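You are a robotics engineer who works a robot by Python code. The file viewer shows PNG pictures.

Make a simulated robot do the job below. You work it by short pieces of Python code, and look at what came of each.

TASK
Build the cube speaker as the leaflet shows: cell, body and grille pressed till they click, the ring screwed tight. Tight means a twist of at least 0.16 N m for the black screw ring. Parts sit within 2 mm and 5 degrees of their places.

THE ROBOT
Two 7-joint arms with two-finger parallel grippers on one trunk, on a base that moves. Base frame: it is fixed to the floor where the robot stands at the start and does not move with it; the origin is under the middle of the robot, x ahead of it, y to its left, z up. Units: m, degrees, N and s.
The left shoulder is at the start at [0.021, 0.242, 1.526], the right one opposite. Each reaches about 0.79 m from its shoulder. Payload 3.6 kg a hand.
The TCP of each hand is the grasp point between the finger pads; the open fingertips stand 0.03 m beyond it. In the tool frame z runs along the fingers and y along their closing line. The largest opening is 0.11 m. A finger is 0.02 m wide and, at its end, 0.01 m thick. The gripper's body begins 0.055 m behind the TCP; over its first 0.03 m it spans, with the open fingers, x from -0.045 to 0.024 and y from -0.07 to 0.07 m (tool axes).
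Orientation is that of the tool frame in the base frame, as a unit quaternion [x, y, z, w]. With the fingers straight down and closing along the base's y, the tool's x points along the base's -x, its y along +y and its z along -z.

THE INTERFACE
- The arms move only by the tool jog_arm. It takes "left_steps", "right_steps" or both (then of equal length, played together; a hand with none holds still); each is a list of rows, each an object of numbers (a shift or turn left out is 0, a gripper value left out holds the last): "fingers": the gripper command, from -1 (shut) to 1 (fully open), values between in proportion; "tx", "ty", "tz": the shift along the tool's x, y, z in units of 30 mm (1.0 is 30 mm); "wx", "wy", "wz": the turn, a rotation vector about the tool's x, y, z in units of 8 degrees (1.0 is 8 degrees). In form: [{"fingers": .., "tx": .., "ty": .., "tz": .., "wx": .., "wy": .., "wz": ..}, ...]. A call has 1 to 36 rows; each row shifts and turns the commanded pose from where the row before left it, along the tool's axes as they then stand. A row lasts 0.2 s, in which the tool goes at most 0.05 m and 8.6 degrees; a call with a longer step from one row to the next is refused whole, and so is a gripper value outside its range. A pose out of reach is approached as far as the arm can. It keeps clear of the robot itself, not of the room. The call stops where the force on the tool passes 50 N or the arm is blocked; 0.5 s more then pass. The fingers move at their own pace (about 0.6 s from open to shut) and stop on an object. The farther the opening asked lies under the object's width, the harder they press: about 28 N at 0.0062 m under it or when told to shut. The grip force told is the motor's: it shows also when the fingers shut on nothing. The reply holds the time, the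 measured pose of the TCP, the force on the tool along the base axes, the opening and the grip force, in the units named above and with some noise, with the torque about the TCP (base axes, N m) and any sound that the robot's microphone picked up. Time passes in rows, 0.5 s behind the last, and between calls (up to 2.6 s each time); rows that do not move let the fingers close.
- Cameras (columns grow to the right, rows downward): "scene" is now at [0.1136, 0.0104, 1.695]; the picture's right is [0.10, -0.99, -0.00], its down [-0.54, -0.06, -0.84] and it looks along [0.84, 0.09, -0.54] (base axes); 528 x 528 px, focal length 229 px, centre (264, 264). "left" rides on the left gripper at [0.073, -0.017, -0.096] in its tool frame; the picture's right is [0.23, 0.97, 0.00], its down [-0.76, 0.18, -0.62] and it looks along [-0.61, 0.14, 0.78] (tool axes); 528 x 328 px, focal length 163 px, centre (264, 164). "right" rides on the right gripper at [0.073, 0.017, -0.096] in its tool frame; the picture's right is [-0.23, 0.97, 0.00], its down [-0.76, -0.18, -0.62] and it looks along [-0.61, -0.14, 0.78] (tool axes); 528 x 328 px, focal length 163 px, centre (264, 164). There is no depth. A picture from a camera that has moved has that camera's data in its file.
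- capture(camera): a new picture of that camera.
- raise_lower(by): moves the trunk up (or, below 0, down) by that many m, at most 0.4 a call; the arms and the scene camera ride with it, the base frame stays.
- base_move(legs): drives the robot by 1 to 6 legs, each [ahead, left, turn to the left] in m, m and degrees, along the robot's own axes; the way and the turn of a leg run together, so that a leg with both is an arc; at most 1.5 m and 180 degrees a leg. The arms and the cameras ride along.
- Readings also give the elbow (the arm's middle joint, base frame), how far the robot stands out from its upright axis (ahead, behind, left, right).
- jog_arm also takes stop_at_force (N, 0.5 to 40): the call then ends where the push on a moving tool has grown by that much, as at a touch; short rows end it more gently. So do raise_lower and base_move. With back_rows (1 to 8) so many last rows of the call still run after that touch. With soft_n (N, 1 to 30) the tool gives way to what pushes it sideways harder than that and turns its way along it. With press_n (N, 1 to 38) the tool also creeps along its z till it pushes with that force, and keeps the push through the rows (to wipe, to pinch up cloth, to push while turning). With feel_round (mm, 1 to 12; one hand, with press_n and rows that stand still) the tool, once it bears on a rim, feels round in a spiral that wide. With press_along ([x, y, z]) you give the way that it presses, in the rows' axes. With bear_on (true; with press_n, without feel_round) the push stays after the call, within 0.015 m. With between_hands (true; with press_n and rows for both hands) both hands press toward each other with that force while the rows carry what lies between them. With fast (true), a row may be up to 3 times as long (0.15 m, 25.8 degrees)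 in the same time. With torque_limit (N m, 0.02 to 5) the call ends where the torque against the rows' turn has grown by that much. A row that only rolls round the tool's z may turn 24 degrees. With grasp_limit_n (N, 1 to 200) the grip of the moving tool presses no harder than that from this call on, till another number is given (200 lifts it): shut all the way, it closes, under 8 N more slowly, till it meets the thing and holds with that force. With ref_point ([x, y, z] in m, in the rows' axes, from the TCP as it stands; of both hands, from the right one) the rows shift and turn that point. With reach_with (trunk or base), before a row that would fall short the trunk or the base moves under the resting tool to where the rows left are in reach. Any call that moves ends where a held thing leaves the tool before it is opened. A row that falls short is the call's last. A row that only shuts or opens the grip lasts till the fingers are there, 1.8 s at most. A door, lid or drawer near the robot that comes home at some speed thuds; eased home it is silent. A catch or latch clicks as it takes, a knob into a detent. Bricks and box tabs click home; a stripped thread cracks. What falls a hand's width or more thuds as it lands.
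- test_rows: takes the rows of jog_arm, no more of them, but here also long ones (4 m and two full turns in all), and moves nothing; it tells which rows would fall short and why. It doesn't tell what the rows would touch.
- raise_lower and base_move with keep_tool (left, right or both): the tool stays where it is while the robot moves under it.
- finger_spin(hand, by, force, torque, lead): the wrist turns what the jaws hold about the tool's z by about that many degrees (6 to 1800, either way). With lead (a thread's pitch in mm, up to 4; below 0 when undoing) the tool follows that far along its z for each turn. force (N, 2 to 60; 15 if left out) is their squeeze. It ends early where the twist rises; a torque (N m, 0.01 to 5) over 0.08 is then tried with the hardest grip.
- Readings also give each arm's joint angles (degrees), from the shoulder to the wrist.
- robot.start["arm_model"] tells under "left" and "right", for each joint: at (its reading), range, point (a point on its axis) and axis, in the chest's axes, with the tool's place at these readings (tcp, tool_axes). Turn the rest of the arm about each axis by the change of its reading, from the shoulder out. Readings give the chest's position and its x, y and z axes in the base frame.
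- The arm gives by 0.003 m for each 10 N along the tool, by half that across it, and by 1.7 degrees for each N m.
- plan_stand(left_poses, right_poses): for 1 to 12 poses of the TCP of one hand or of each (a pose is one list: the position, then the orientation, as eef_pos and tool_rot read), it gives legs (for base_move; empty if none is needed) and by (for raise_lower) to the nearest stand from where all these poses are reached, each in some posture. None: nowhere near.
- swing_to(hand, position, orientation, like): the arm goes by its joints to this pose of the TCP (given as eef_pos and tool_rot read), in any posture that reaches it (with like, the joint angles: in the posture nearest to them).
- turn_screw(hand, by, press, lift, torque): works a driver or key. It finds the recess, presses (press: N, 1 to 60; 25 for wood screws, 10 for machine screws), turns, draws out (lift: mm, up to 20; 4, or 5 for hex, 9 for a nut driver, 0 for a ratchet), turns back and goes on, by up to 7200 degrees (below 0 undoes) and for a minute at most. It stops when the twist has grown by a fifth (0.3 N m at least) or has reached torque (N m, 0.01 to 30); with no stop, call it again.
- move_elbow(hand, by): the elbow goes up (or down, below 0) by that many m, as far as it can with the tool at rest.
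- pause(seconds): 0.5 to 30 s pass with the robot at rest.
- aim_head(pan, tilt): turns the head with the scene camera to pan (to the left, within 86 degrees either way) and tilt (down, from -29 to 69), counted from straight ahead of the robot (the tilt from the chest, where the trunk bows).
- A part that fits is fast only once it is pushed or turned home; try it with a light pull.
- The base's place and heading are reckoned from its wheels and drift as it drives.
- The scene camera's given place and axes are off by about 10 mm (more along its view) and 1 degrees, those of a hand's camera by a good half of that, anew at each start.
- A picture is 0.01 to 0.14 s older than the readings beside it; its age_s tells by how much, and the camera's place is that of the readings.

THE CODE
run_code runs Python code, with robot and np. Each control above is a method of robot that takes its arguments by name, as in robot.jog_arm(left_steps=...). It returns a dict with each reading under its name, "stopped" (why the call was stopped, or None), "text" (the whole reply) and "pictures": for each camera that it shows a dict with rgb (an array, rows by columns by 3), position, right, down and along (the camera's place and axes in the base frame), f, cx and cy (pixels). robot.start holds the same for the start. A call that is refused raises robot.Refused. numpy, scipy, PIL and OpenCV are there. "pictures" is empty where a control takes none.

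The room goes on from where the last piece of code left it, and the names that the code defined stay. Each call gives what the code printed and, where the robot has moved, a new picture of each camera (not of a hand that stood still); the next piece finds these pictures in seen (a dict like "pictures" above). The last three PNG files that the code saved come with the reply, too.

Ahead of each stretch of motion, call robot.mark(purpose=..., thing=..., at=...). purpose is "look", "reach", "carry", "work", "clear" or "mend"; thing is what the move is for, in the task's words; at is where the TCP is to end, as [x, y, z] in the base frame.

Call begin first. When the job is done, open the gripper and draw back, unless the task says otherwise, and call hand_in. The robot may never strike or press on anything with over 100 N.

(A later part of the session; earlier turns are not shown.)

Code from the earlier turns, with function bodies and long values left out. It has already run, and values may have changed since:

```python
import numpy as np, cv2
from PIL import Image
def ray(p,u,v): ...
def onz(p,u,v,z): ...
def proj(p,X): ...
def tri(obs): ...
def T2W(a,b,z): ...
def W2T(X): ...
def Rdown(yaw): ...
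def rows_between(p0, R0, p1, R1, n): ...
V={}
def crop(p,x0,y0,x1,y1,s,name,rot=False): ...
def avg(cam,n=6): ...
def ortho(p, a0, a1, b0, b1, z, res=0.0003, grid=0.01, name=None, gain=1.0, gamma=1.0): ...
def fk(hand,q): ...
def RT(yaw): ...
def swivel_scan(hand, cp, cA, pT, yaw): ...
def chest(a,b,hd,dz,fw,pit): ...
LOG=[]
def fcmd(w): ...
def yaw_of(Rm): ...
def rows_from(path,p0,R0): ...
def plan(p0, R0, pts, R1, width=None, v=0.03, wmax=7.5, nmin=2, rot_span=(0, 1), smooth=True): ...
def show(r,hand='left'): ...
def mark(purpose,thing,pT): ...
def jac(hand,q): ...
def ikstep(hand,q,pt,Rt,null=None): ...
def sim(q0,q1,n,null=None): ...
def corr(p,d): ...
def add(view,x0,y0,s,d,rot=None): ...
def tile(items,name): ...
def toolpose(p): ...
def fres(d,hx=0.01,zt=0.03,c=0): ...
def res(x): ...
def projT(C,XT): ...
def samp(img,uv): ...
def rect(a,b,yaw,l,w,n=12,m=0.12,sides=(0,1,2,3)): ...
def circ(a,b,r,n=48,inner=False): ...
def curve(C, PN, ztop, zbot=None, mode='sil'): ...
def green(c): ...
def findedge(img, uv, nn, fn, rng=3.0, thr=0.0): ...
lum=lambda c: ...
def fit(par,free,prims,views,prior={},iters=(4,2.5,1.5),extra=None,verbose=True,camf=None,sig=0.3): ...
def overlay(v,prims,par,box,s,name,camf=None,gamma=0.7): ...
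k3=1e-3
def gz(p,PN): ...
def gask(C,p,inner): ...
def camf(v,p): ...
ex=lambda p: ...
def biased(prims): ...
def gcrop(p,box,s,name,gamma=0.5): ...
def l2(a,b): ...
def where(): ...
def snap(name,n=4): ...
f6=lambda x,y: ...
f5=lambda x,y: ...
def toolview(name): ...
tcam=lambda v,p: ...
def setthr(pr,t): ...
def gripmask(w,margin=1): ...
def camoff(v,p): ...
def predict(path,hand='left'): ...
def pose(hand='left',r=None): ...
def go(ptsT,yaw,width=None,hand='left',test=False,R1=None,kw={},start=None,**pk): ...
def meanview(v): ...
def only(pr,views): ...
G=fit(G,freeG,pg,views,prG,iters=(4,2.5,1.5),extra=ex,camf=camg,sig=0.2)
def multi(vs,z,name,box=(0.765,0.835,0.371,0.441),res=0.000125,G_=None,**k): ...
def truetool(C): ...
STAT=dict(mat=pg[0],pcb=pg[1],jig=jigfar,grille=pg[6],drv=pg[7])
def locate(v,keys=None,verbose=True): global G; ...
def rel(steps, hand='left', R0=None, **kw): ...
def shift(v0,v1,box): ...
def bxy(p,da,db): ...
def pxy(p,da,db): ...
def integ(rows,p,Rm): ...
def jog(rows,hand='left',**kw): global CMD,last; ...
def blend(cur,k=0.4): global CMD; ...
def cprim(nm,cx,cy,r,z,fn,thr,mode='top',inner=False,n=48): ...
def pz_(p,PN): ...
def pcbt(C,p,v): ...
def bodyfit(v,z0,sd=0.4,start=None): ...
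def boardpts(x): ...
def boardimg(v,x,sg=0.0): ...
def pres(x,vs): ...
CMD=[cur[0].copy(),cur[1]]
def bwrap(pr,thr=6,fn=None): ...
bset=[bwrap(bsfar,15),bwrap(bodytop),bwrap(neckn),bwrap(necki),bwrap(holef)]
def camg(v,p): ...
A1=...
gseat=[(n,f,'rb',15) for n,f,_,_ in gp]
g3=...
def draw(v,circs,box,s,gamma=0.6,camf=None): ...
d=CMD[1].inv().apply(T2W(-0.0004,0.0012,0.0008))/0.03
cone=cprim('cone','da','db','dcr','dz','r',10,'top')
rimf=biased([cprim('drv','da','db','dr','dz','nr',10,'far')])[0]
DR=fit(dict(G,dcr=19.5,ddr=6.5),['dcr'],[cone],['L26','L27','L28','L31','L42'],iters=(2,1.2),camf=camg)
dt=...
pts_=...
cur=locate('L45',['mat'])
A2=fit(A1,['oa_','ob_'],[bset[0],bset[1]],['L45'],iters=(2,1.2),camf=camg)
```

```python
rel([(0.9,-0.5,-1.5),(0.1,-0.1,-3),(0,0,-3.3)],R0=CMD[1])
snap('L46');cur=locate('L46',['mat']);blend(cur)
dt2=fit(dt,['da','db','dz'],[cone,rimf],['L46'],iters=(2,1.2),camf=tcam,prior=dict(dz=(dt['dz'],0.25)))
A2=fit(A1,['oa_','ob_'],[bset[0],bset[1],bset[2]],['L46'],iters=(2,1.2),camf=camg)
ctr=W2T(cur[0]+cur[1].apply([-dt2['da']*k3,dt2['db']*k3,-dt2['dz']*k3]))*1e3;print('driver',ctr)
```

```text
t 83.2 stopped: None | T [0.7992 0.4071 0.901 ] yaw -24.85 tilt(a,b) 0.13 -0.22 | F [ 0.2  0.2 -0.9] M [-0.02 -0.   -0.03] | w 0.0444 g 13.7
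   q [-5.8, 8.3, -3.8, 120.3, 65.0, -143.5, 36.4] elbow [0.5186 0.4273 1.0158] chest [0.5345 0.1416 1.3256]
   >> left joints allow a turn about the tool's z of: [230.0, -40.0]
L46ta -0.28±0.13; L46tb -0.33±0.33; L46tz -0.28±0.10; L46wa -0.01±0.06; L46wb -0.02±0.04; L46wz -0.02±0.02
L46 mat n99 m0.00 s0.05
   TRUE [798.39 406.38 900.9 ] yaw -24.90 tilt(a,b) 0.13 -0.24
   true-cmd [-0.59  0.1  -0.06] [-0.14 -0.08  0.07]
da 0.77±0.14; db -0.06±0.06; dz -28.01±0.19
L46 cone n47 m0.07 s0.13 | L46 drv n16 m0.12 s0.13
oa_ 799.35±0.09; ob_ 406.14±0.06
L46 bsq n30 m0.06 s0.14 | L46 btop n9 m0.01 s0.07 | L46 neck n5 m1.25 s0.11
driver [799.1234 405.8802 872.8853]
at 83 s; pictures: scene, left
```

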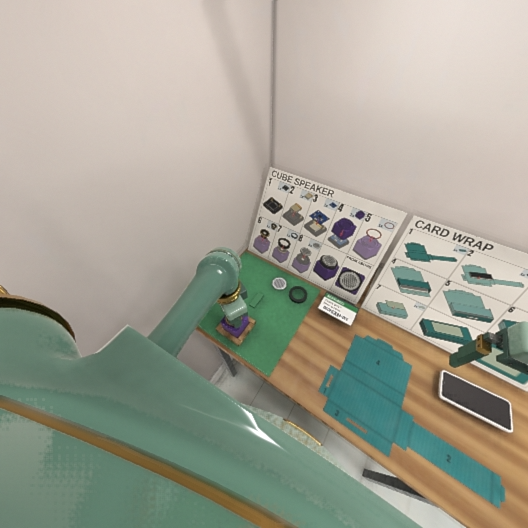

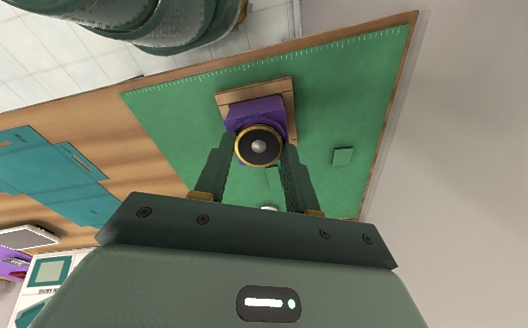

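```python
rel([(0.2,0.3,-1.0)]+[(0,0,-1.0)]*6,R0=CMD[1],stop_at_force=3)
snap('L47');cur=locate('L47',['mat']);blend(cur)
dt2=fit(dt,['da','db','dz'],[cone,rimf],['L47'],iters=(2,1.2),camf=tcam,prior=dict(dz=(dt['dz'],0.25)))
ctr=W2T(cur[0]+cur[1].apply([-dt2['da']*k3,dt2['db']*k3,-dt2['dz']*k3]))*1e3;print('driver',ctr)
gcrop(V['L47'],(205,80,325,195),9,'a.png',0.7)
```

```text
t 85.0 stopped: stopped in row 6 (left hand): the force on the tool changed by as much as was asked; the commanded pose now lies on the row's line, as far along as the tool got | T [0.7995 0.4074 0.897 ] yaw -24.85 tilt(a,b) 0.13 -0.22 | F [-0.6 -0.2 -0.2] M [0.   0.01 0.  ] | w 0.0444 g 13.2
   q [-5.7, 8.7, -4.2, 119.5, 64.2, -142.0, 35.7] elbow [0.5188 0.4288 1.015 ] chest [0.5344 0.1416 1.3256]
   >> left joints allow a turn about the tool's z of: [230.0, -40.0]
   >> stopped in row 6 (left hand): the force on the tool changed by as much as was asked; the commanded pose now lies on the row's line, as far along as the tool got
L47ta 0.26±0.12; L47tb -0.12±0.33; L47tz 0.68±0.10; L47wa -0.01±0.06; L47wb -0.02±0.04; L47wz -0.02±0.02
L47 mat n98 m-0.00 s0.04
   TRUE [799.58 406.43 897.61] yaw -24.95 tilt(a,b) 0.17 -0.24
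   true-cmd [ 0.28 -0.17  0.71] [-0.01 -0.02 -0.02]
da 0.89±0.15; db -0.02±0.06; dz -27.67±0.19
L47 cone n47 m0.16 s0.17 | L47 drv n17 m0.14 s0.16
driver [800.4596 405.9203 869.9418]
at 85 s; pictures: scene, left, a.png
```

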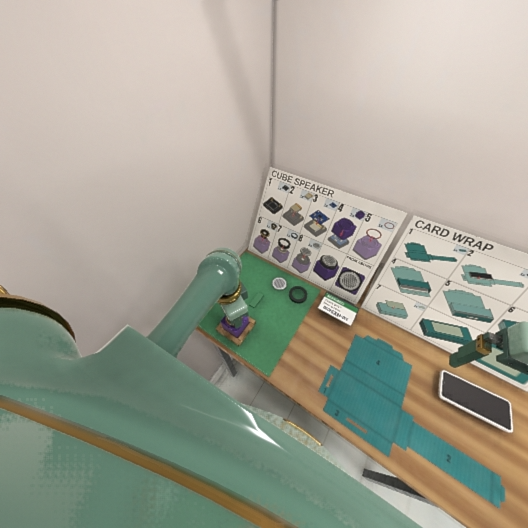

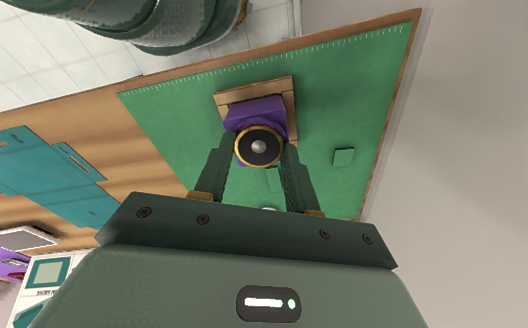

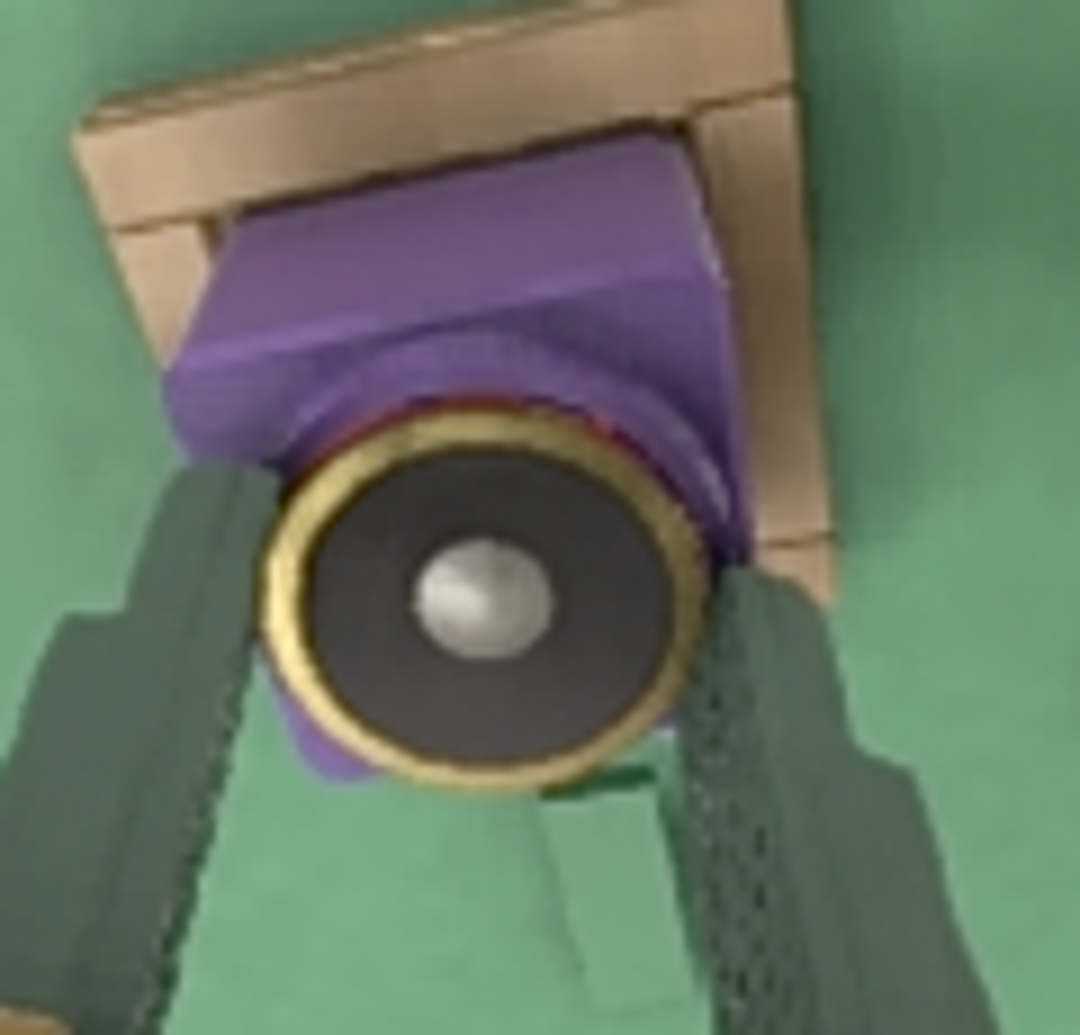

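```python
def tcirc(nm,r,fn,thr,mode,dz=0):
    def f(C,p,v):
        PN=circ(p['da']*k3,p['db']*k3,p[r]*k3,60)
        z=(p['dz']+dz+np.tan(np.radians(p['dta']))*(PN[0][:,0]/k3-p['da'])+np.tan(np.radians(p['dtb']))*(PN[0][:,1]/k3-p['db']))*k3
        return curve(C,PN,z,mode=mode)
    return (nm,f,fn,thr)
tp=biased([tcirc('cone','dcr','r',10,'top'),tcirc('drv','dr','nr',10,'far')])
for v in ('L44','L45','L46','L47'):
    fit(dict(dt,dta=0,dtb=0),['da','db','dz','dta'],tp,[v],iters=(1.5,1.2),camf=tcam,prior=dict(dz=(dt['dz'],0.15)))
    print(shift('L46',v,(250,137,268,155)))
A2=fit(A1,['oa_','ob_'],[bset[0],bset[1]],['L47'],iters=(2,1.2),camf=camg)
```

```text
da 1.21±0.10; db -0.05±0.05; dz -28.38±0.14; dta -0.37±0.28
L44 cone n59 m0.02 s0.07 | L44 drv n20 m-0.01 s0.13
[0.34 0.27]
da 0.90±0.10; db -0.04±0.05; dz -28.44±0.14; dta 1.17±0.28
L45 cone n59 m0.00 s0.08 | L45 drv n21 m-0.05 s0.09
[0.01 0.03]
da 0.92±0.10; db -0.02±0.05; dz -28.43±0.14; dta 1.37±0.28
L46 cone n59 m-0.01 s0.06 | L46 drv n21 m-0.03 s0.08
[0. 0.]
da 1.11±0.10; db 0.05±0.05; dz -28.35±0.14; dta 2.42±0.28
L47 cone n59 m0.02 s0.10 | L47 drv n21 m-0.07 s0.14
[-0.05  0.28]
oa_ 799.85±0.09; ob_ 406.24±0.06
L47 bsq n41 m0.07 s0.13 | L47 btop n7 m0.11 s0.09
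at 85 s; pictures: none, as the robot has not moved
```

```python
rel([(-0.9,0.2,0.2),(-0.2,0.1,-0.4)]+[(0,0,-0.6)]*5,R0=CMD[1],stop_at_force=3)
snap('L48');cur=locate('L48',['mat']);blend(cur)
dt2=fit(dict(dt,dta=0,dtb=0),['da','db','dz','dta'],tp,['L48'],iters=(1.5,1.2),camf=tcam,prior=dict(dz=(dt['dz'],0.2)))
ctr=W2T(cur[0]+cur[1].apply([-dt2['da']*k3,dt2['db']*k3,-dt2['dz']*k3]))*1e3;print('driver',ctr)
A2=fit(A1,['oa_','ob_'],[bset[0],bset[1]],['L48'],iters=(2,1.2),camf=camg)
gcrop(V['L48'],(205,80,325,195),9,'a.png',0.7)
```

```text
t 86.5 stopped: stopped in row 5 (left hand): the force on the tool changed by as much as was asked; the commanded pose now lies on the row's line, as far along as the tool got | T [0.7991 0.4087 0.8963] yaw -24.85 tilt(a,b) 0.12 -0.11 | F [0.3 0.7 1.4] M [ 0.04 -0.03  0.  ] | w 0.0444 g 13.3
   q [-6.0, 9.0, -4.3, 119.5, 63.7, -141.3, 35.4] elbow [0.5192 0.4306 1.0158] chest [0.5343 0.1417 1.3257]
   >> left joints allow a turn about the tool's z of: [230.0, -40.0]
   >> stopped in row 5 (left hand): the force on the tool changed by as much as was asked; the commanded pose now lies on the row's line, as far along as the tool got
L48ta -0.43±0.12; L48tb -0.63±0.33; L48tz 0.08±0.10; L48wa -0.04±0.06; L48wb 0.01±0.04; L48wz -0.03±0.02
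L48 mat n98 m-0.01 s0.04
   TRUE [798.26 406.9  896.26] yaw -24.92 tilt(a,b) 0.13 -0.15
   true-cmd [-0.45 -0.74  0.09] [-0.04  0.01 -0.03]
da 1.23±0.12; db 0.04±0.06; dz -28.33±0.18; dta 0.16±0.30
L48 cone n59 m0.01 s0.09 | L48 drv n21 m-0.06 s0.13
driver [799.4555 406.3408 867.9259]
oa_ 799.48±0.09; ob_ 406.31±0.07
L48 bsq n27 m0.07 s0.06 | L48 btop n9 m0.08 s0.14
at 86 s; pictures: scene, a.png
```

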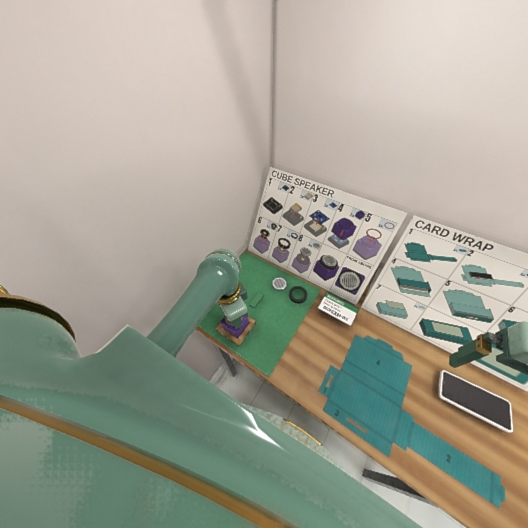

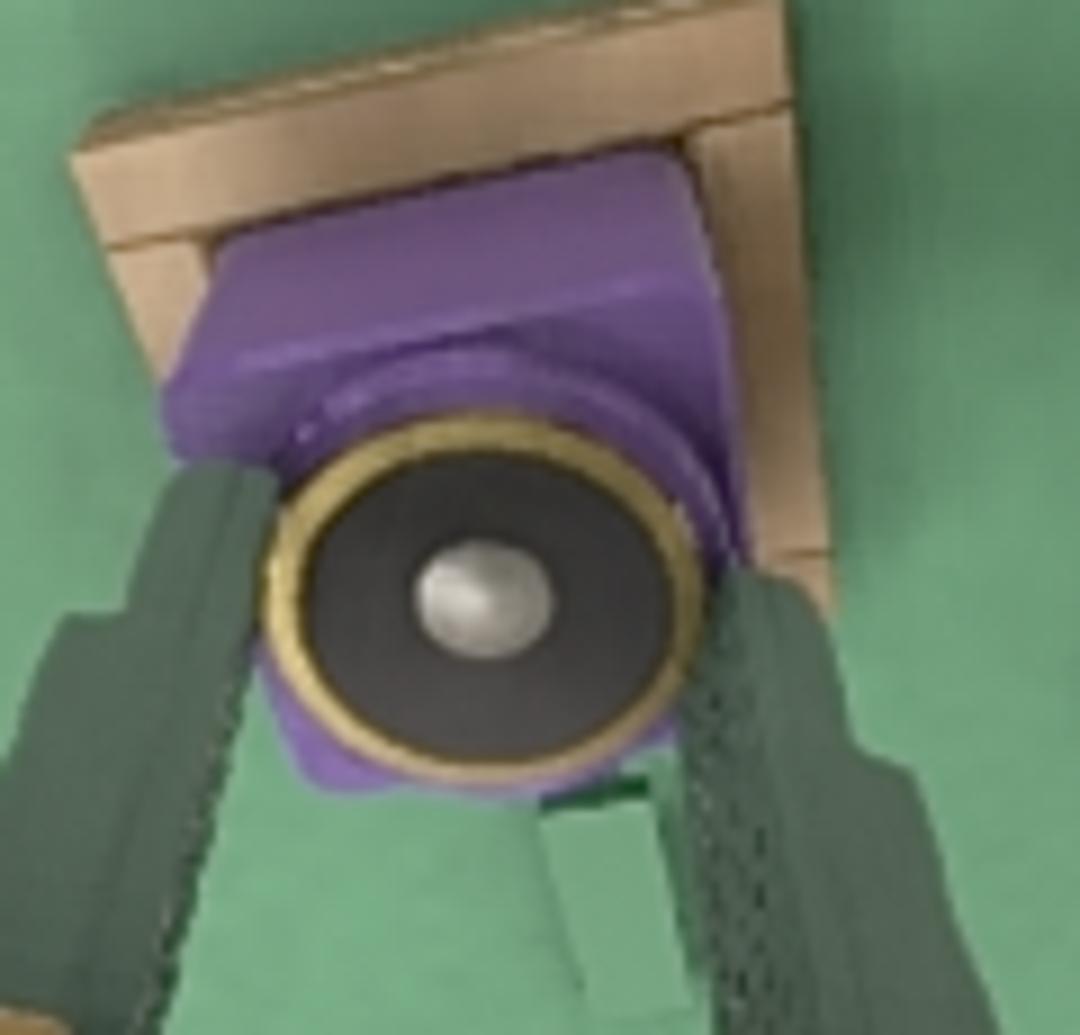

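```python
ringsil=('ro',lambda C,p,v:curve(C,circ(p['ka']*k3,p['kb']*k3,p['kr']*k3,60),p['kz']*k3,803*k3),'G',15)
ringtop=cprim('rt','ka','kb','kr','kz','dark',8,'near')
ringin=cprim('ri','ka','kb','kri','kz','G',15,'far',True)
K=dict(G,ka=991,kb=305,kr=29,kz=815,kri=20.5)
vs=['L2','L3','L4','L22','L23','L27','L35']
K=fit(K,['ka','kb','kr','kz','kri'],[ringsil,ringtop,ringin],vs,iters=(4,2.5,1.5),camf=camg)
kc=[(K['ka'],K['kb'],K['kr'],K['kz'],(255,0,255)),(K['ka'],K['kb'],K['kr'],803,(255,0,0)),(K['ka'],K['kb'],K['kri'],K['kz'],(0,255,255)),(G['ra'],G['rb'],G['rr'],G['rz'],(255,0,255)),(G['ra'],G['rb'],G['rr'],803,(255,0,0))]
Image.fromarray(np.concatenate([draw('L22',kc,(50,150,180,205),9,0.5),draw('L3',kc,(160,80,290,135),9,0.5)],0)).save('a.png')
Image.fromarray(np.concatenate([draw('L7',kc,(95,160,225,215),9,0.5),draw('L27',kc,(200,160,330,215),9,0.5)],0)).save('b.png')
gcrop(V['L3'],(180,145,280,215),11,'c.png',0.7)
```

```text
ka 993.66±0.07; kb 304.16±0.05; kr 29.23±0.05; kz 814.40±0.06; kri 20.43±0.08
L2 ro n25 m-0.07 s0.09 | L2 rt n8 m0.27 s0.20 | L2 ri n9 m-0.06 s0.10 | L3 ro n48 m0.04 s0.14 | L3 rt n17 m0.29 s0.19 | L3 ri n14 m-0.11 s0.12 | L4 ro n36 m-0.01 s0.15 | L4 rt n11 m0.27 s0.11 | L4 ri n8 m0.03 s0.19 | L22 ro n42 m-0.07 s0.17 | L22 rt n12 m0.07 s0.11 | L22 ri n7 m0.07 s0.08 | L23 ro n38 m0.07 s0.16 | L23 rt n11 m0.07 s0.08 | L23 ri n7 m0.02 s0.15 | L27 ro n46 m-0.13 s0.12 | L27 rt n16 m0.17 s0.14 | L27 ri n18 m0.00 s0.09 | L35 ro n22 m-0.23 s0.15 | L35 rt n12 m-0.05 s0.10 | L35 ri n10 m0.14 s0.10
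at 86 s; pictures: a.png, b.png, c.png
```

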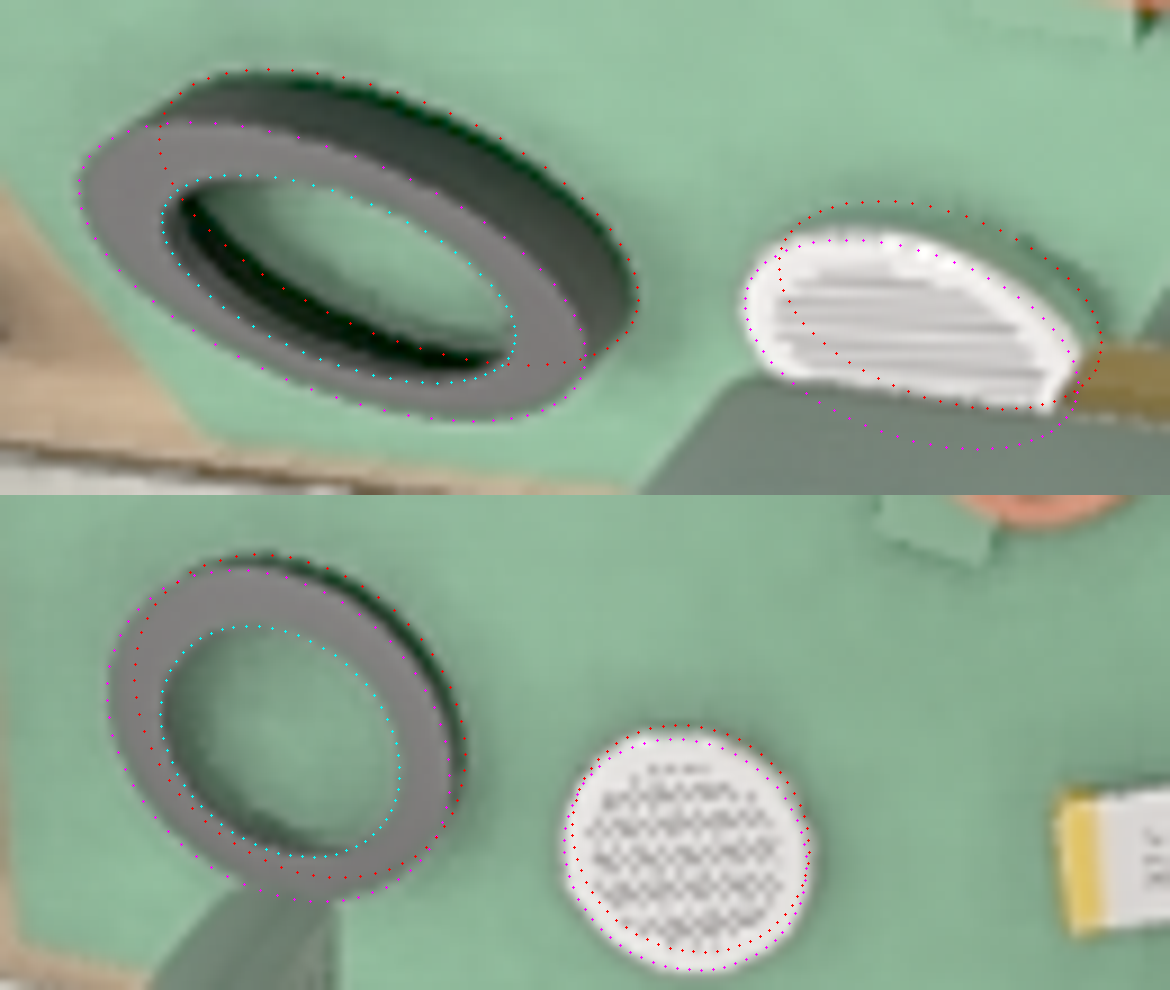

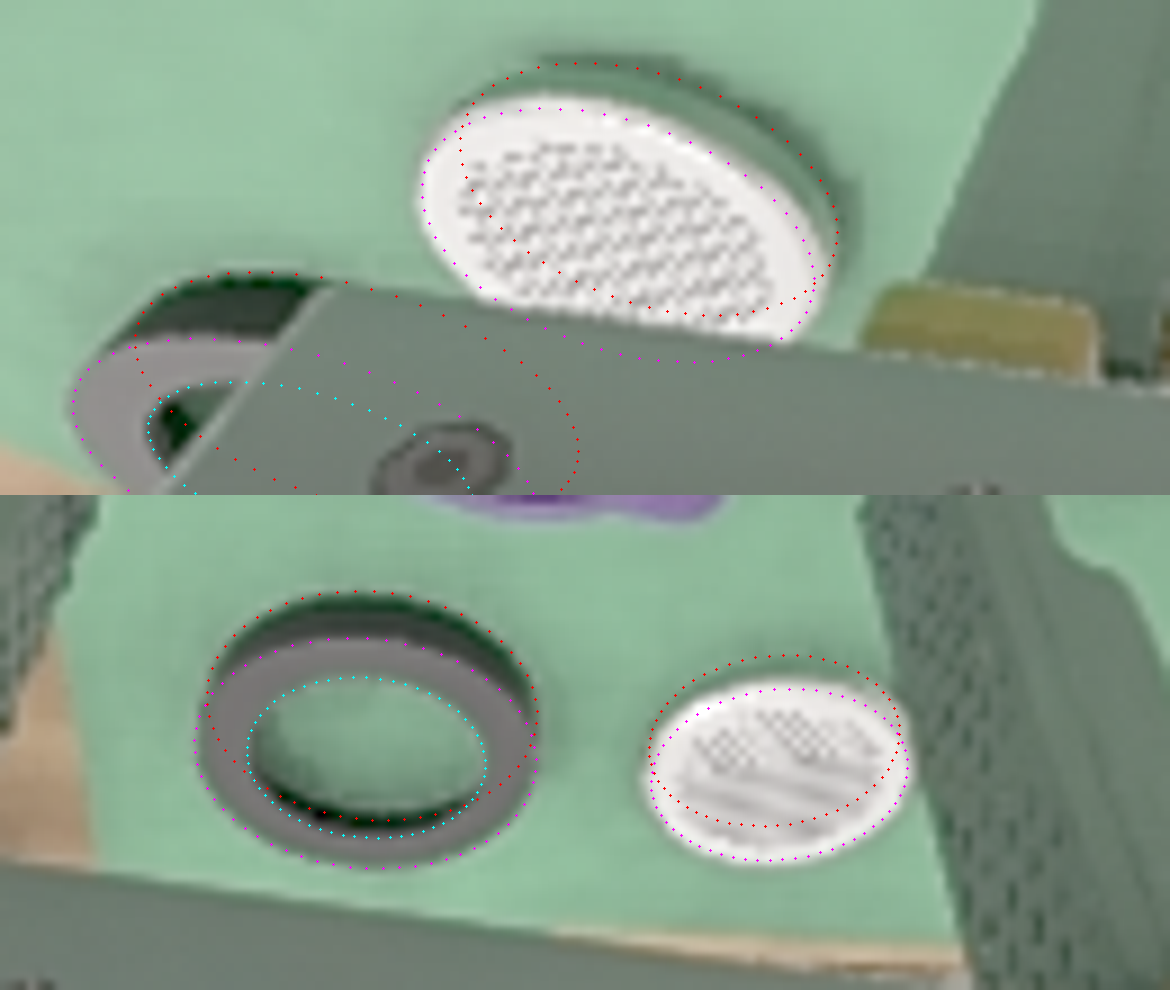

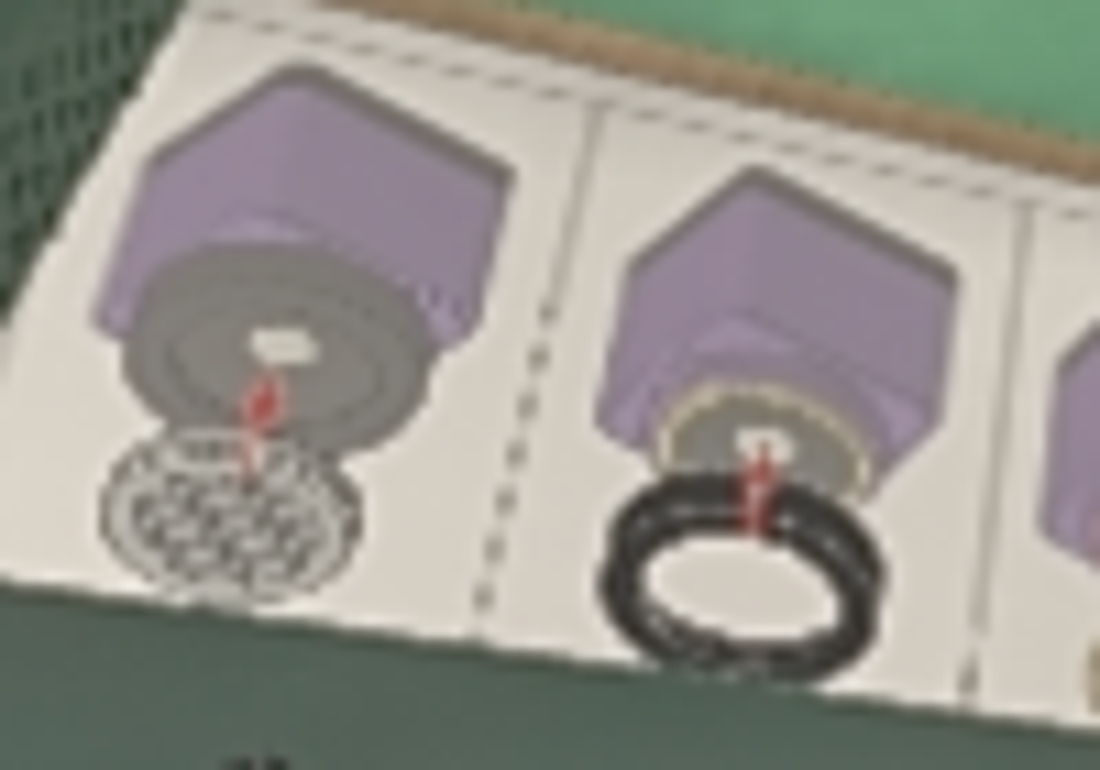

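```python
p0,R0=CMD
for y in (0,-45,-60,-75,-90,-120,-150,-180,-240):
    print(y,end=' ');predict(plan(p0,R0,[T2W(0.7994,0.4062,0.895)],RT(y)))
mark('clear','driver',(0.7984,0.4066,0.905))
jog([dict(fingers=fcmd(0.056)),{}])
snap('L49');cur=locate('L49',['mat']);blend(cur)
d5=fit(dict(DR,da=799.4,db=406.3,dz=867.8,dta=0,dtb=0),['da','db','dz','dta','dtb'],tp,['L49'],iters=(1.5,1.2),camf=camg,prior=dict(da=(799.45,0.3),dtb=(0,1)))
mark('reach','ring',(0.9937,0.3042,0.8355))
go([(0.80,0.406,0.906),(0.83,0.392,0.912),(0.95,0.326,0.895),(0.9937,0.3042,0.868),(0.9937,0.3042,0.856)],-15,0.074,start=CMD,v=0.03)
snap('L50');cur=locate('L50',['mat','grille']);blend(cur)
K2=fit(K,['ka','kb'],[ringsil,ringtop,ringin],['L50'],iters=(2.5,1.5),camf=camg)
overlay('L50',[ringsil,ringtop,ringin,STAT['grille']],K2,(200,80,380,200),6,'a.png',camg);
```

```text
0 pred elbow max b 0.424 end [0.5197 0.389  1.0123] q end [  -6.    1.    1.  119.   57. -143.   53.] qmin [  -6.    1.   -4.  119.   57. -143.   38.] qmax [  -6.    8.    1.  120.   63. -142.   53.]
-45 pred elbow max b 0.459 end [0.5221 0.4594 1.0212] q end [  -5.   15.   -9.  119.   67. -139.   20.] qmin [  -6.   10.   -9.  119.   65. -141.   20.] qmax [  -5.   15.   -5.  120.   67. -139.   33.]
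-60 pred elbow max b 0.479 end [0.5254 0.4793 1.0267] q end [  -4.   19.  -12.  119.   69. -137.    8.] qmin [  -6.   10.  -12.  119.   64. -141.    8.] qmax [  -4.   19.   -5.  120.   69. -137.   33.]
-75 pred elbow max b 0.497 end [0.5295 0.4967 1.0327] q end [  -3.   23.  -15.  119.   71. -134.   -5.] qmin [  -6.   10.  -15.  119.   64. -141.   -5.] qmax [  -3.   23.   -5.  120.   71. -134.   33.]
-90 pred elbow max b 0.511 end [0.5338 0.5115 1.0387] q end [  -2.   26.  -17.  119.   72. -132.  -18.] qmin [  -6.   10.  -17.  119.   64. -141.  -18.] qmax [  -2.   26.   -5.  120.   72. -132.   33.]
-120 pred elbow max b 0.535 end [0.5427 0.5353 1.0504] q end [  -0.   31.  -22.  119.   73. -128.  -45.] qmin [  -6.   10.  -22.  119.   64. -141.  -45.] qmax [  -0.   31.   -5.  120.   73. -128.   33.]
-150 pred elbow max b 0.553 end [0.5513 0.5534 1.0615] q end [   2.   35.  -26.  119.   74. -124.  -73.] qmin [  -6.   10.  -26.  119.   64. -141.  -73.] qmax [   2.   35.   -5.  120.   74. -124.   34.]
-180 pred elbow max b 0.568 end [0.5595 0.5675 1.0716] q end [   4.   38.  -30.  119.   75. -120. -102.] qmin [  -6.   10.  -30.  119.   64. -141. -102.] qmax [   4.   38.   -5.  120.   75. -120.   34.]
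-240 pred elbow max b 0.425 end [0.5661 0.2388 1.0486] q end [   1.  -30.   25.  119.   19. -128.  128.] qmin [  -6.  -30.   -4.  119.   19. -143.   37.] qmax [   1.    8.   25.  120.   63. -128.  128.]
t 87.0 stopped: None | T [0.7993 0.4086 0.8959] yaw -24.85 tilt(a,b) 0.12 -0.11 | F [-0.   0.4  0. ] M [-0.02  0.01 -0.02] | w 0.0565 g 0.1
   q [-6.0, 9.0, -4.3, 119.4, 63.7, -141.2, 35.3] elbow [0.5187 0.4289 1.0168] chest [0.5346 0.1417 1.3256]
   >> left joints allow a turn about the tool's z of: [230.0, -40.0]
L49ta -0.48±0.12; L49tb -0.63±0.33; L49tz 0.05±0.10; L49wa -0.04±0.06; L49wb -0.00±0.04; L49wz -0.04±0.02
L49 mat n95 m-0.01 s0.04
   TRUE [798.47 406.82 895.86] yaw -24.93 tilt(a,b) 0.13 -0.14
   true-cmd [-0.06 -0.52 -0.35] [-0.02  0.01 -0.03]
da 799.47±0.16; db 407.07±0.06; dz 868.66±0.26; dta 0.16±0.36; dtb 0.33±0.37
L49 cone n60 m0.00 s0.10 | L49 drv n35 m-0.01 s0.10
pred elbow max b 0.419 end [0.715  0.3804 1.0649] q end [  32.   -1.  -21.   65.   46. -112.   38.] qmin [  -5.   -1.  -21.   65.   46. -149.   38.] qmax [  32.    7.   -3.  121.   66. -112.   43.]
11 every row is in reach
t 89.6 stopped: None | T [0.994  0.3046 0.8575] yaw -15.06 tilt(a,b) -0.02 0.11 | F [ 0.9 -0.6 -0.3] M [ 0.01 -0.01  0.02] | w 0.0744 g 0.1
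   q [31.7, -1.1, -20.6, 64.5, 45.5, -112.3, 37.3] elbow [0.7153 0.3778 1.0675] chest [0.5344 0.1417 1.3257]
   >> left joints allow a turn about the tool's z of: [220.0, -90.0]
L50ta -0.10±0.20; L50tb -0.71±0.13; L50tz -0.49±0.13; L50wa 0.00±0.03; L50wb 0.02±0.05; L50wz 0.00±0.03
L50 mat n58 m-0.00 s0.06 | L50 grille n19 m0.07 s0.21
   TRUE [993.5  303.74 856.08] yaw -15.07 tilt(a,b) -0.03 0.09
   true-cmd [-0.2  -0.46  0.08] [ 0.09  0.03 -0.07]
ka 993.28±0.05; kb 304.24±0.07
L50 ro n49 m0.03 s0.14 | L50 rt n12 m0.13 s0.12
at 90 s; pictures: scene, left, a.png
```

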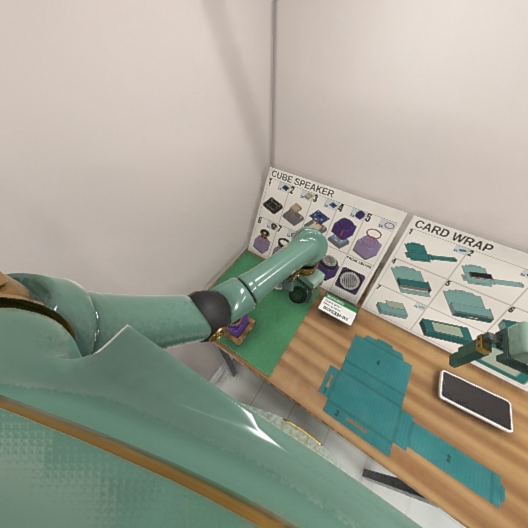

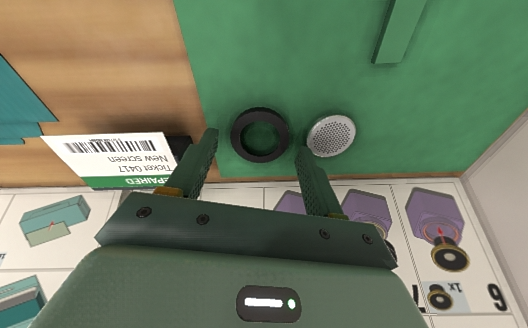

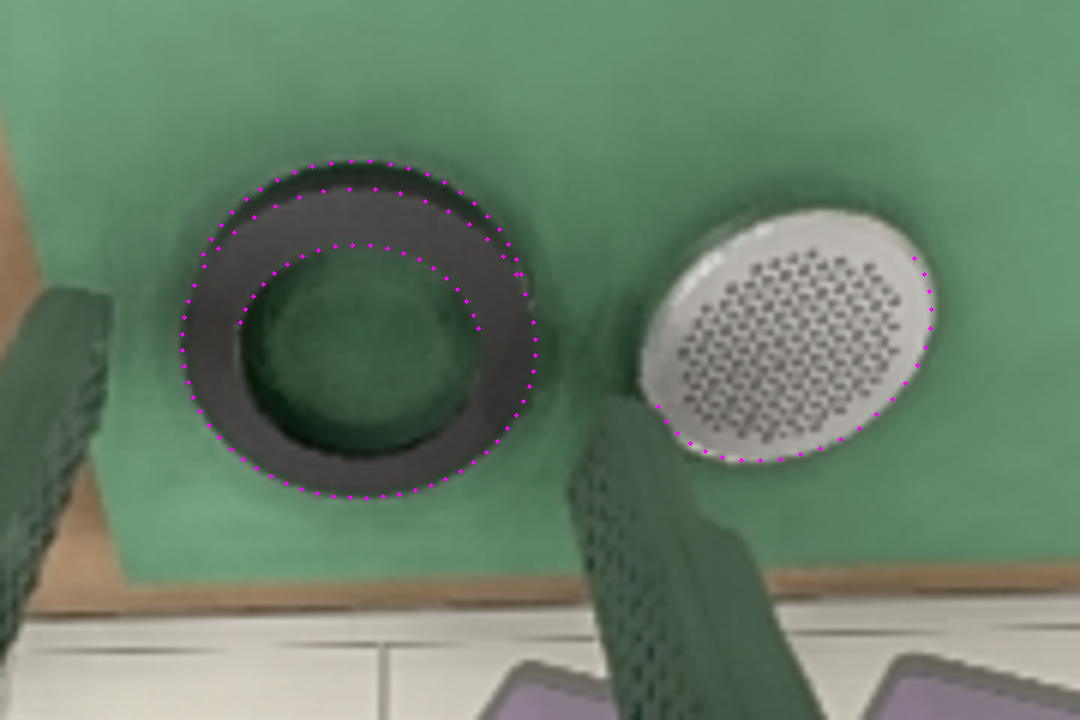

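```python
go((0.9934,0.3043,0.836),-15,0.066,start=CMD,v=0.008,nmin=3)
snap('L51');cur=locate('L51',['mat','grille']);blend(cur)
jog([dict(fingers=-1.0),dict(fingers=-1.0)],grasp_limit_n=200)
snap('L52');cur=locate('L52',['mat','grille']);blend(cur)
z0=W2T(cur[0])[2]*1e3
rsil=('ro',lambda C,p,v:curve(C,circ(p['ka']*k3,p['kb']*k3,p['kr']*k3,60),p['kz']*k3,(p['kz']-11.4)*k3),'G',10)
kt=fit(dict(K,ka=0,kb=0,kz=K['kz']-z0),['ka','kb','kz'],[rsil,ringtop,ringin],['L52'],iters=(2,1.5),camf=tcam,prior=dict(kz=(K['kz']-z0,0.3)))
overlay('L52',[rsil,ringtop,ringin],kt,(205,100,325,200),9,'a.png',tcam,0.5);
```

```text
pred elbow max b 0.379 end [0.7167 0.3795 1.0663] q end [  32.   -1.  -22.   60.   44. -106.   35.] qmin [  32.   -1.  -22.   60.   44. -111.   35.] qmax [  32.   -1.  -21.   64.   45. -106.   37.]
4 every row is in reach
t 90.8 stopped: None | T [0.9927 0.3042 0.835 ] yaw -15.06 tilt(a,b) -0.02 0.11 | F [ 0.2 -1.4 -0.5] M [-0.04  0.   -0.02] | w 0.0665 g 0.0
   q [32.2, -0.7, -22.2, 59.7, 43.6, -106.0, 34.7] elbow [0.7187 0.3801 1.0646] chest [0.5346 0.1416 1.3256]
   >> left joints allow a turn about the tool's z of: [220.0, -100.0]
L51ta 0.81±0.20; L51tb -0.27±0.12; L51tz -0.43±0.12; L51wa 0.00±0.03; L51wb 0.02±0.05; L51wz 0.02±0.03
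L51 mat n54 m0.01 s0.08 | L51 grille n17 m0.00 s0.18
   TRUE [993.07 304.57 835.05] yaw -15.07 tilt(a,b) -0.06 0.12
   true-cmd [-0.33  0.27 -0.95] [ 0.12  0.06 -0.07]
t 91.6 stopped: None | T [0.9923 0.3037 0.8353] yaw -15.06 tilt(a,b) -0.15 0.21 | F [-1.2  0.1  1.5] M [ 0.04 -0.01 -0.03] | w 0.0569 g 28.0
   q [32.2, -0.8, -22.2, 59.8, 43.6, -106.1, 34.8] elbow [0.7172 0.3769 1.0713] chest [0.5344 0.1416 1.3257]
   >> left joints allow a turn about the tool's z of: [220.0, -100.0]
L52ta 0.83±0.20; L52tb -0.25±0.12; L52tz -0.49±0.12; L52wa -0.01±0.03; L52wb 0.01±0.05; L52wz 0.03±0.04
L52 mat n53 m0.01 s0.06 | L52 grille n19 m0.03 s0.16
   TRUE [992.78 304.15 835.34] yaw -15.06 tilt(a,b) -0.13 0.18
   true-cmd [-0.49 -0.26 -0.28] [ 0.13  0.1  -0.03]
ka 0.65±0.11; kb -0.02±0.08; kz -20.81±0.17
L52 ro n40 m-0.03 s0.12 | L52 rt n11 m0.16 s0.10
at 92 s; pictures: scene, left, a.png
```

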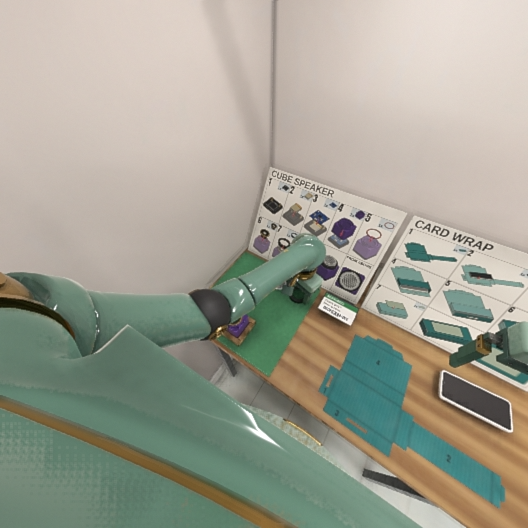

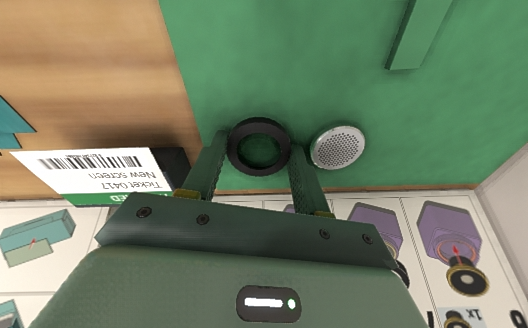

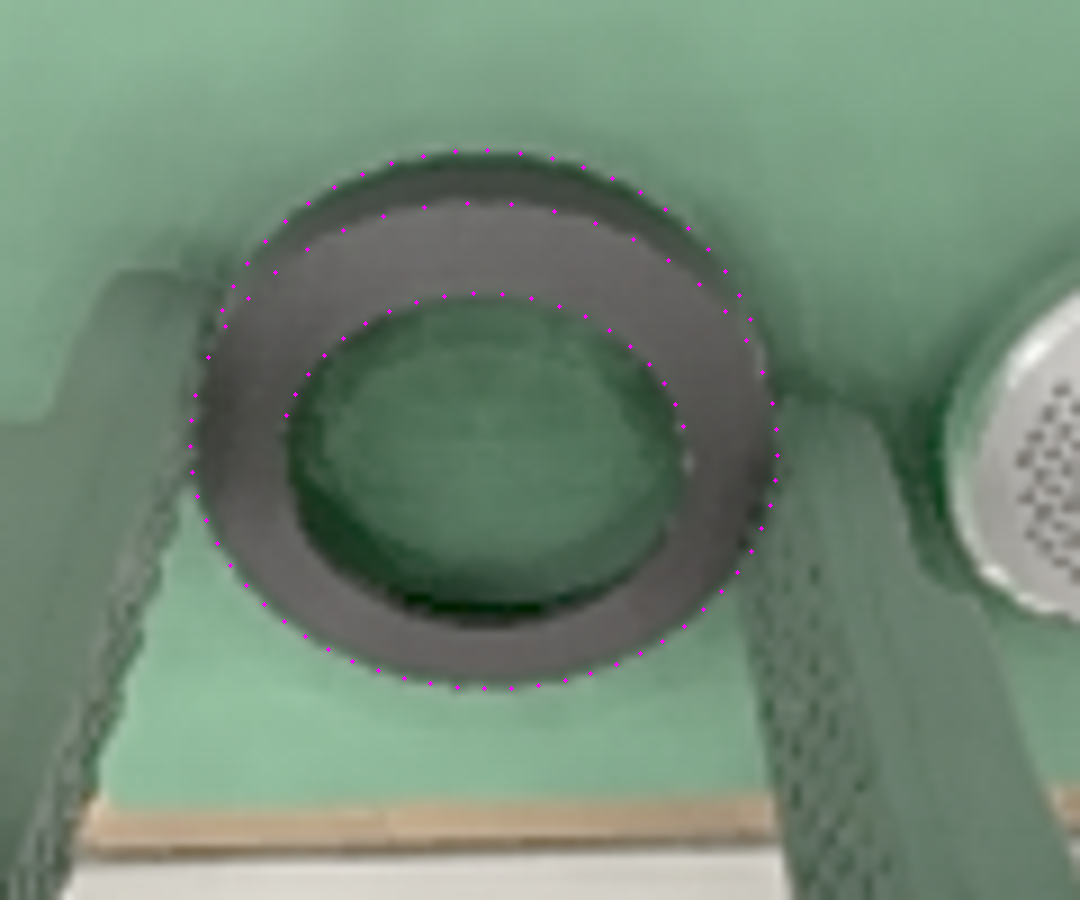

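```python
for r in LOG[::4]:
    x,y,h=r['robot x, y, heading'];e=np.array(r['left_elbow'])[:2]-[x,y];h=np.radians(h);lat=-np.sin(h)*e[0]+np.cos(h)*e[1]
    print(round(lat,3),r['stands out'][2],round(r['stands out'][2]-lat,3),end=' | ')
print()
mark('carry','ring',(0.7988,0.4062,0.897))
go([(0.99,0.306,0.865),(0.95,0.327,0.895),(0.86,0.375,0.913),(0.806,0.4025,0.912),(0.7988,0.4062,0.9035)],0,start=CMD,v=0.026)
snap('L53');cur=locate('L53',['mat']);blend(cur)
A2=fit(A1,['oa_','ob_'],[bset[0],bset[1]],['L53'],iters=(2,1.2),camf=camg)
print(shift('L52','L53',(245,115,275,135)))
overlay('L53',bset[:2],A2,(205,80,325,195),9,'a.png',camg,0.55);
```

```text
0.276 0.329 0.053 | 0.311 0.396 0.085 | 0.255 0.308 0.053 | 0.252 0.308 0.056 | 0.254 0.308 0.054 | 0.307 0.396 0.089 | 0.248 0.308 0.06 | 0.238 0.309 0.071 | 0.254 0.307 0.053 | 0.267 0.319 0.052 | 0.228 0.307 0.079 | 0.279 0.331 0.052 | 0.286 0.343 0.057 | 
pred elbow max b 0.380 end [0.5223 0.3796 1.0121] q end [  -6.   -1.    2.  121.   59. -147.   54.] qmin [  -6.   -4.  -21.   63.   44. -151.   37.] qmax [  32.   -1.    3.  121.   59. -110.   55.]
13 every row is in reach
t 94.7 stopped: None | T [0.7972 0.4067 0.9049] yaw 0.14 tilt(a,b) 0.17 -0.19 | F [-0.5 -1.   0.1] M [ 0.03 -0.03  0.01] | w 0.0569 g 28.1
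   q [-6.1, 0.0, 1.6, 121.1, 59.2, -146.2, 54.2] elbow [0.5177 0.382  1.013 ] chest [0.5346 0.1415 1.3255]
   >> left joints allow a turn about the tool's z of: [250.0, -10.0]
L53ta 0.26±0.14; L53tb 0.05±0.33; L53tz -0.14±0.10; L53wa 0.03±0.06; L53wb 0.04±0.04; L53wz -0.05±0.02
L53 mat n91 m-0.00 s0.06
   TRUE [797.48 406.04 904.38] yaw 0.11 tilt(a,b) 0.19 -0.12
   true-cmd [-1.32 -0.16  0.88] [-0.12 -0.19  0.11]
oa_ 799.72±0.25; ob_ 406.60±0.07
L53 bsq n21 m0.03 s0.07
[ 6.36 -1.72]
at 95 s; pictures: scene, left, a.png
```

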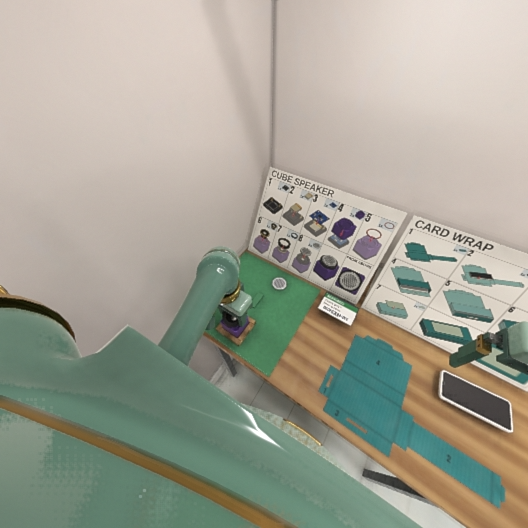

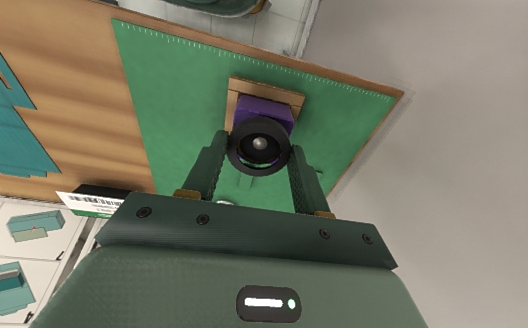

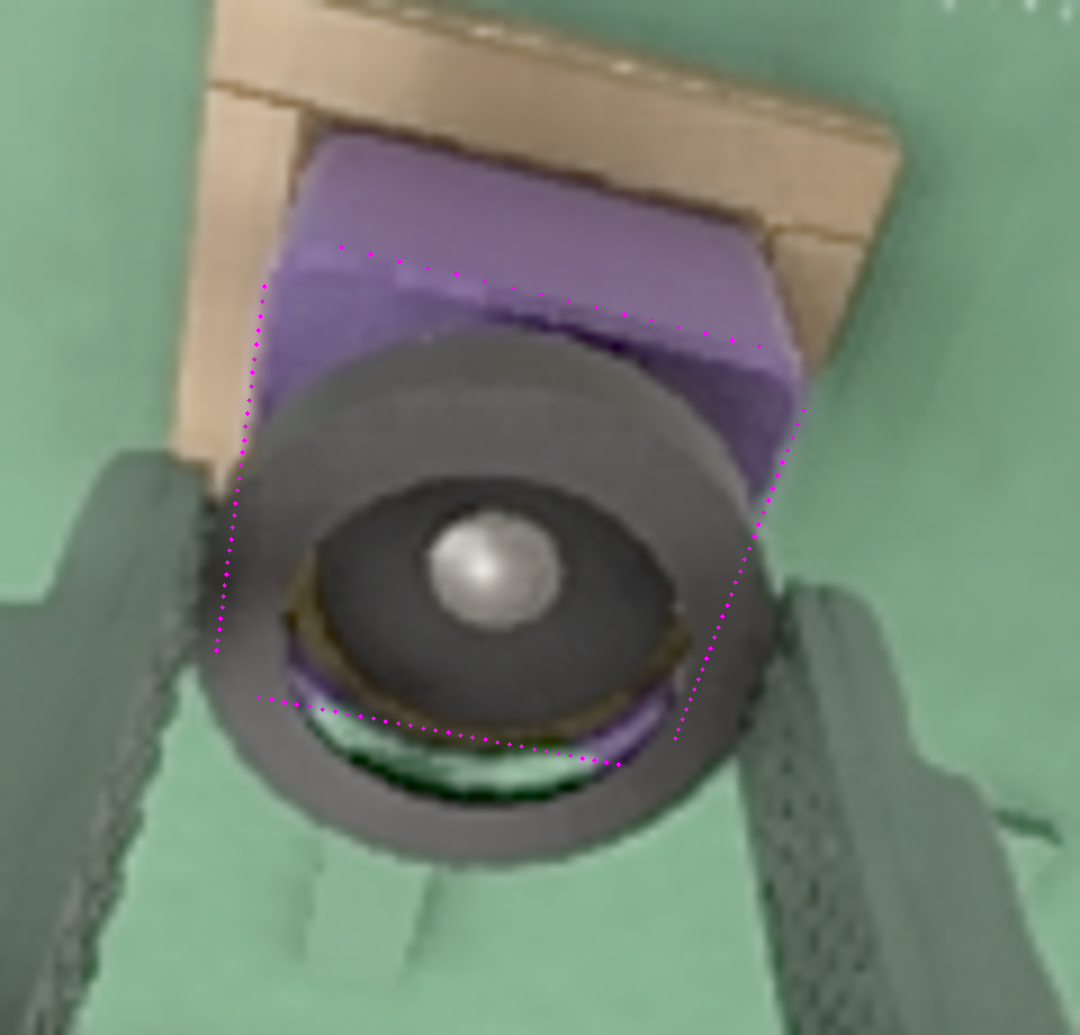

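```python
dome=cprim('dome','da','db','ddr','ddz','dark',12,'top',False,30)
DD=fit(dict(DR,ddr=6.5,ddz=828.5),['ddr','ddz'],[dome],['L26','L27','L28','L31','L42','L5','L9'],iters=(2,1.2),camf=camg)
dz_=DD['ddz']-DD['dz']
for v in ('L49','L53'):
    for top in (868.0,868.7):
        print(v,top,end=' ');fit(dict(DD,da=799.5,db=406.4,ddz=top+dz_),['da','db'],[dome],[v],iters=(2,1.2),camf=camg)
bbot=('bbot',lambda C,p,v:curve(C,rect(p['oa_']*k3,p['ob_']*k3,p['oy_'],p['ol']*k3,p['ol']*k3,20,0.12),0.821,mode='near'),'nb',10)
for v in ('L38','L41','L49','L53'):
    fit(A1,['oa_','ob_'],[bset[0],bbot],[v],iters=(2,1.2),camf=camg)
kt2=fit(kt,['ka','kb'],[setthr(rsil,10),setthr(ringtop,4)],['L53'],iters=(1.5,1.2),camf=tcam)
```

```text
ddr 6.98±0.02; ddz 824.50±0.04
L26 dome n30 m-0.01 s0.10 | L27 dome n30 m-0.01 s0.14 | L28 dome n30 m-0.00 s0.13 | L31 dome n30 m-0.02 s0.08 | L42 dome n30 m0.06 s0.08 | L5 dome n30 m-0.13 s0.18 | L9 dome n30 m-0.01 s0.13
L49 868.0 da 799.76±0.09; db 406.92±0.08
L49 dome n30 m0.07 s0.09
L49 868.7 da 799.33±0.09; db 407.03±0.08
L49 dome n30 m0.04 s0.08
L53 868.0 da 799.86±0.09; db 407.16±0.09
L53 dome n30 m0.10 s0.11
L53 868.7 da 799.45±0.09; db 407.08±0.09
L53 dome n30 m0.08 s0.11
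oa_ 799.62±0.07; ob_ 406.16±0.06
L38 bsq n30 m-0.01 s0.08 | L38 bbot n20 m0.01 s0.06
oa_ 799.68±0.06; ob_ 406.02±0.05
L41 bsq n59 m-0.09 s0.07 | L41 bbot n20 m0.00 s0.13
oa_ 799.90±0.06; ob_ 406.58±0.06
L49 bsq n41 m0.10 s0.09 | L49 bbot n20 m0.04 s0.08
oa_ 799.97±0.07; ob_ 406.61±0.07
L53 bsq n19 m0.02 s0.05 | L53 bbot n20 m-0.01 s0.08
ka 0.66±0.09; kb -0.16±0.11
L53 ro n26 m0.01 s0.17 | L53 rt n4 m-0.04 s0.08
at 95 s; pictures: none, as the robot has not moved
```

```python
rel([(1.0,0.5,-1.5),(0.4,0.2,-1.7),(0,0,-1.5)],R0=CMD[1])
def ringstate(v):
    global cur,A2
    snap(v);cur=locate(v,['mat']);blend(cur)
    A2=fit(A1,['oa_','ob_'],[bset[0],bbot],[v],iters=(2,1.2),camf=camg)
    print('ring bottom centre',(W2T(cur[0]+cur[1].apply([-kt['ka']*k3,-0.0001,0.03225]))*1e3).round(2))
ringstate('L54')
```

```text
t 95.7 stopped: None | T [0.8002 0.4074 0.8987] yaw 0.03 tilt(a,b) 0.03 -0.11 | F [ 1.1  0.2 -0.5] M [0.02 0.   0.  ] | w 0.0569 g 27.7
   q [-5.8, 0.9, 0.9, 119.8, 58.3, -144.2, 53.5] elbow [0.5252 0.391  1.0117] chest [0.5346 0.1417 1.3255]
   >> left joints allow a turn about the tool's z of: [250.0, -10.0]
L54ta 0.15±0.14; L54tb -0.21±0.33; L54tz 0.78±0.10; L54wa 0.01±0.06; L54wb 0.00±0.04; L54wz -0.04±0.02
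L54 mat n90 m0.00 s0.06
   TRUE [800.   406.48 899.28] yaw -0.03 tilt(a,b) 0.10 -0.09
   true-cmd [ 0.33 -0.35  0.12] [-0.05 -0.02 -0.07]
oa_ 799.95±0.07; ob_ 406.71±0.07
L54 bsq n14 m0.00 s0.03 | L54 bbot n20 m0.01 s0.12
ring bottom centre [800.71 406.33 867.03]
at 96 s; pictures: scene, left
```

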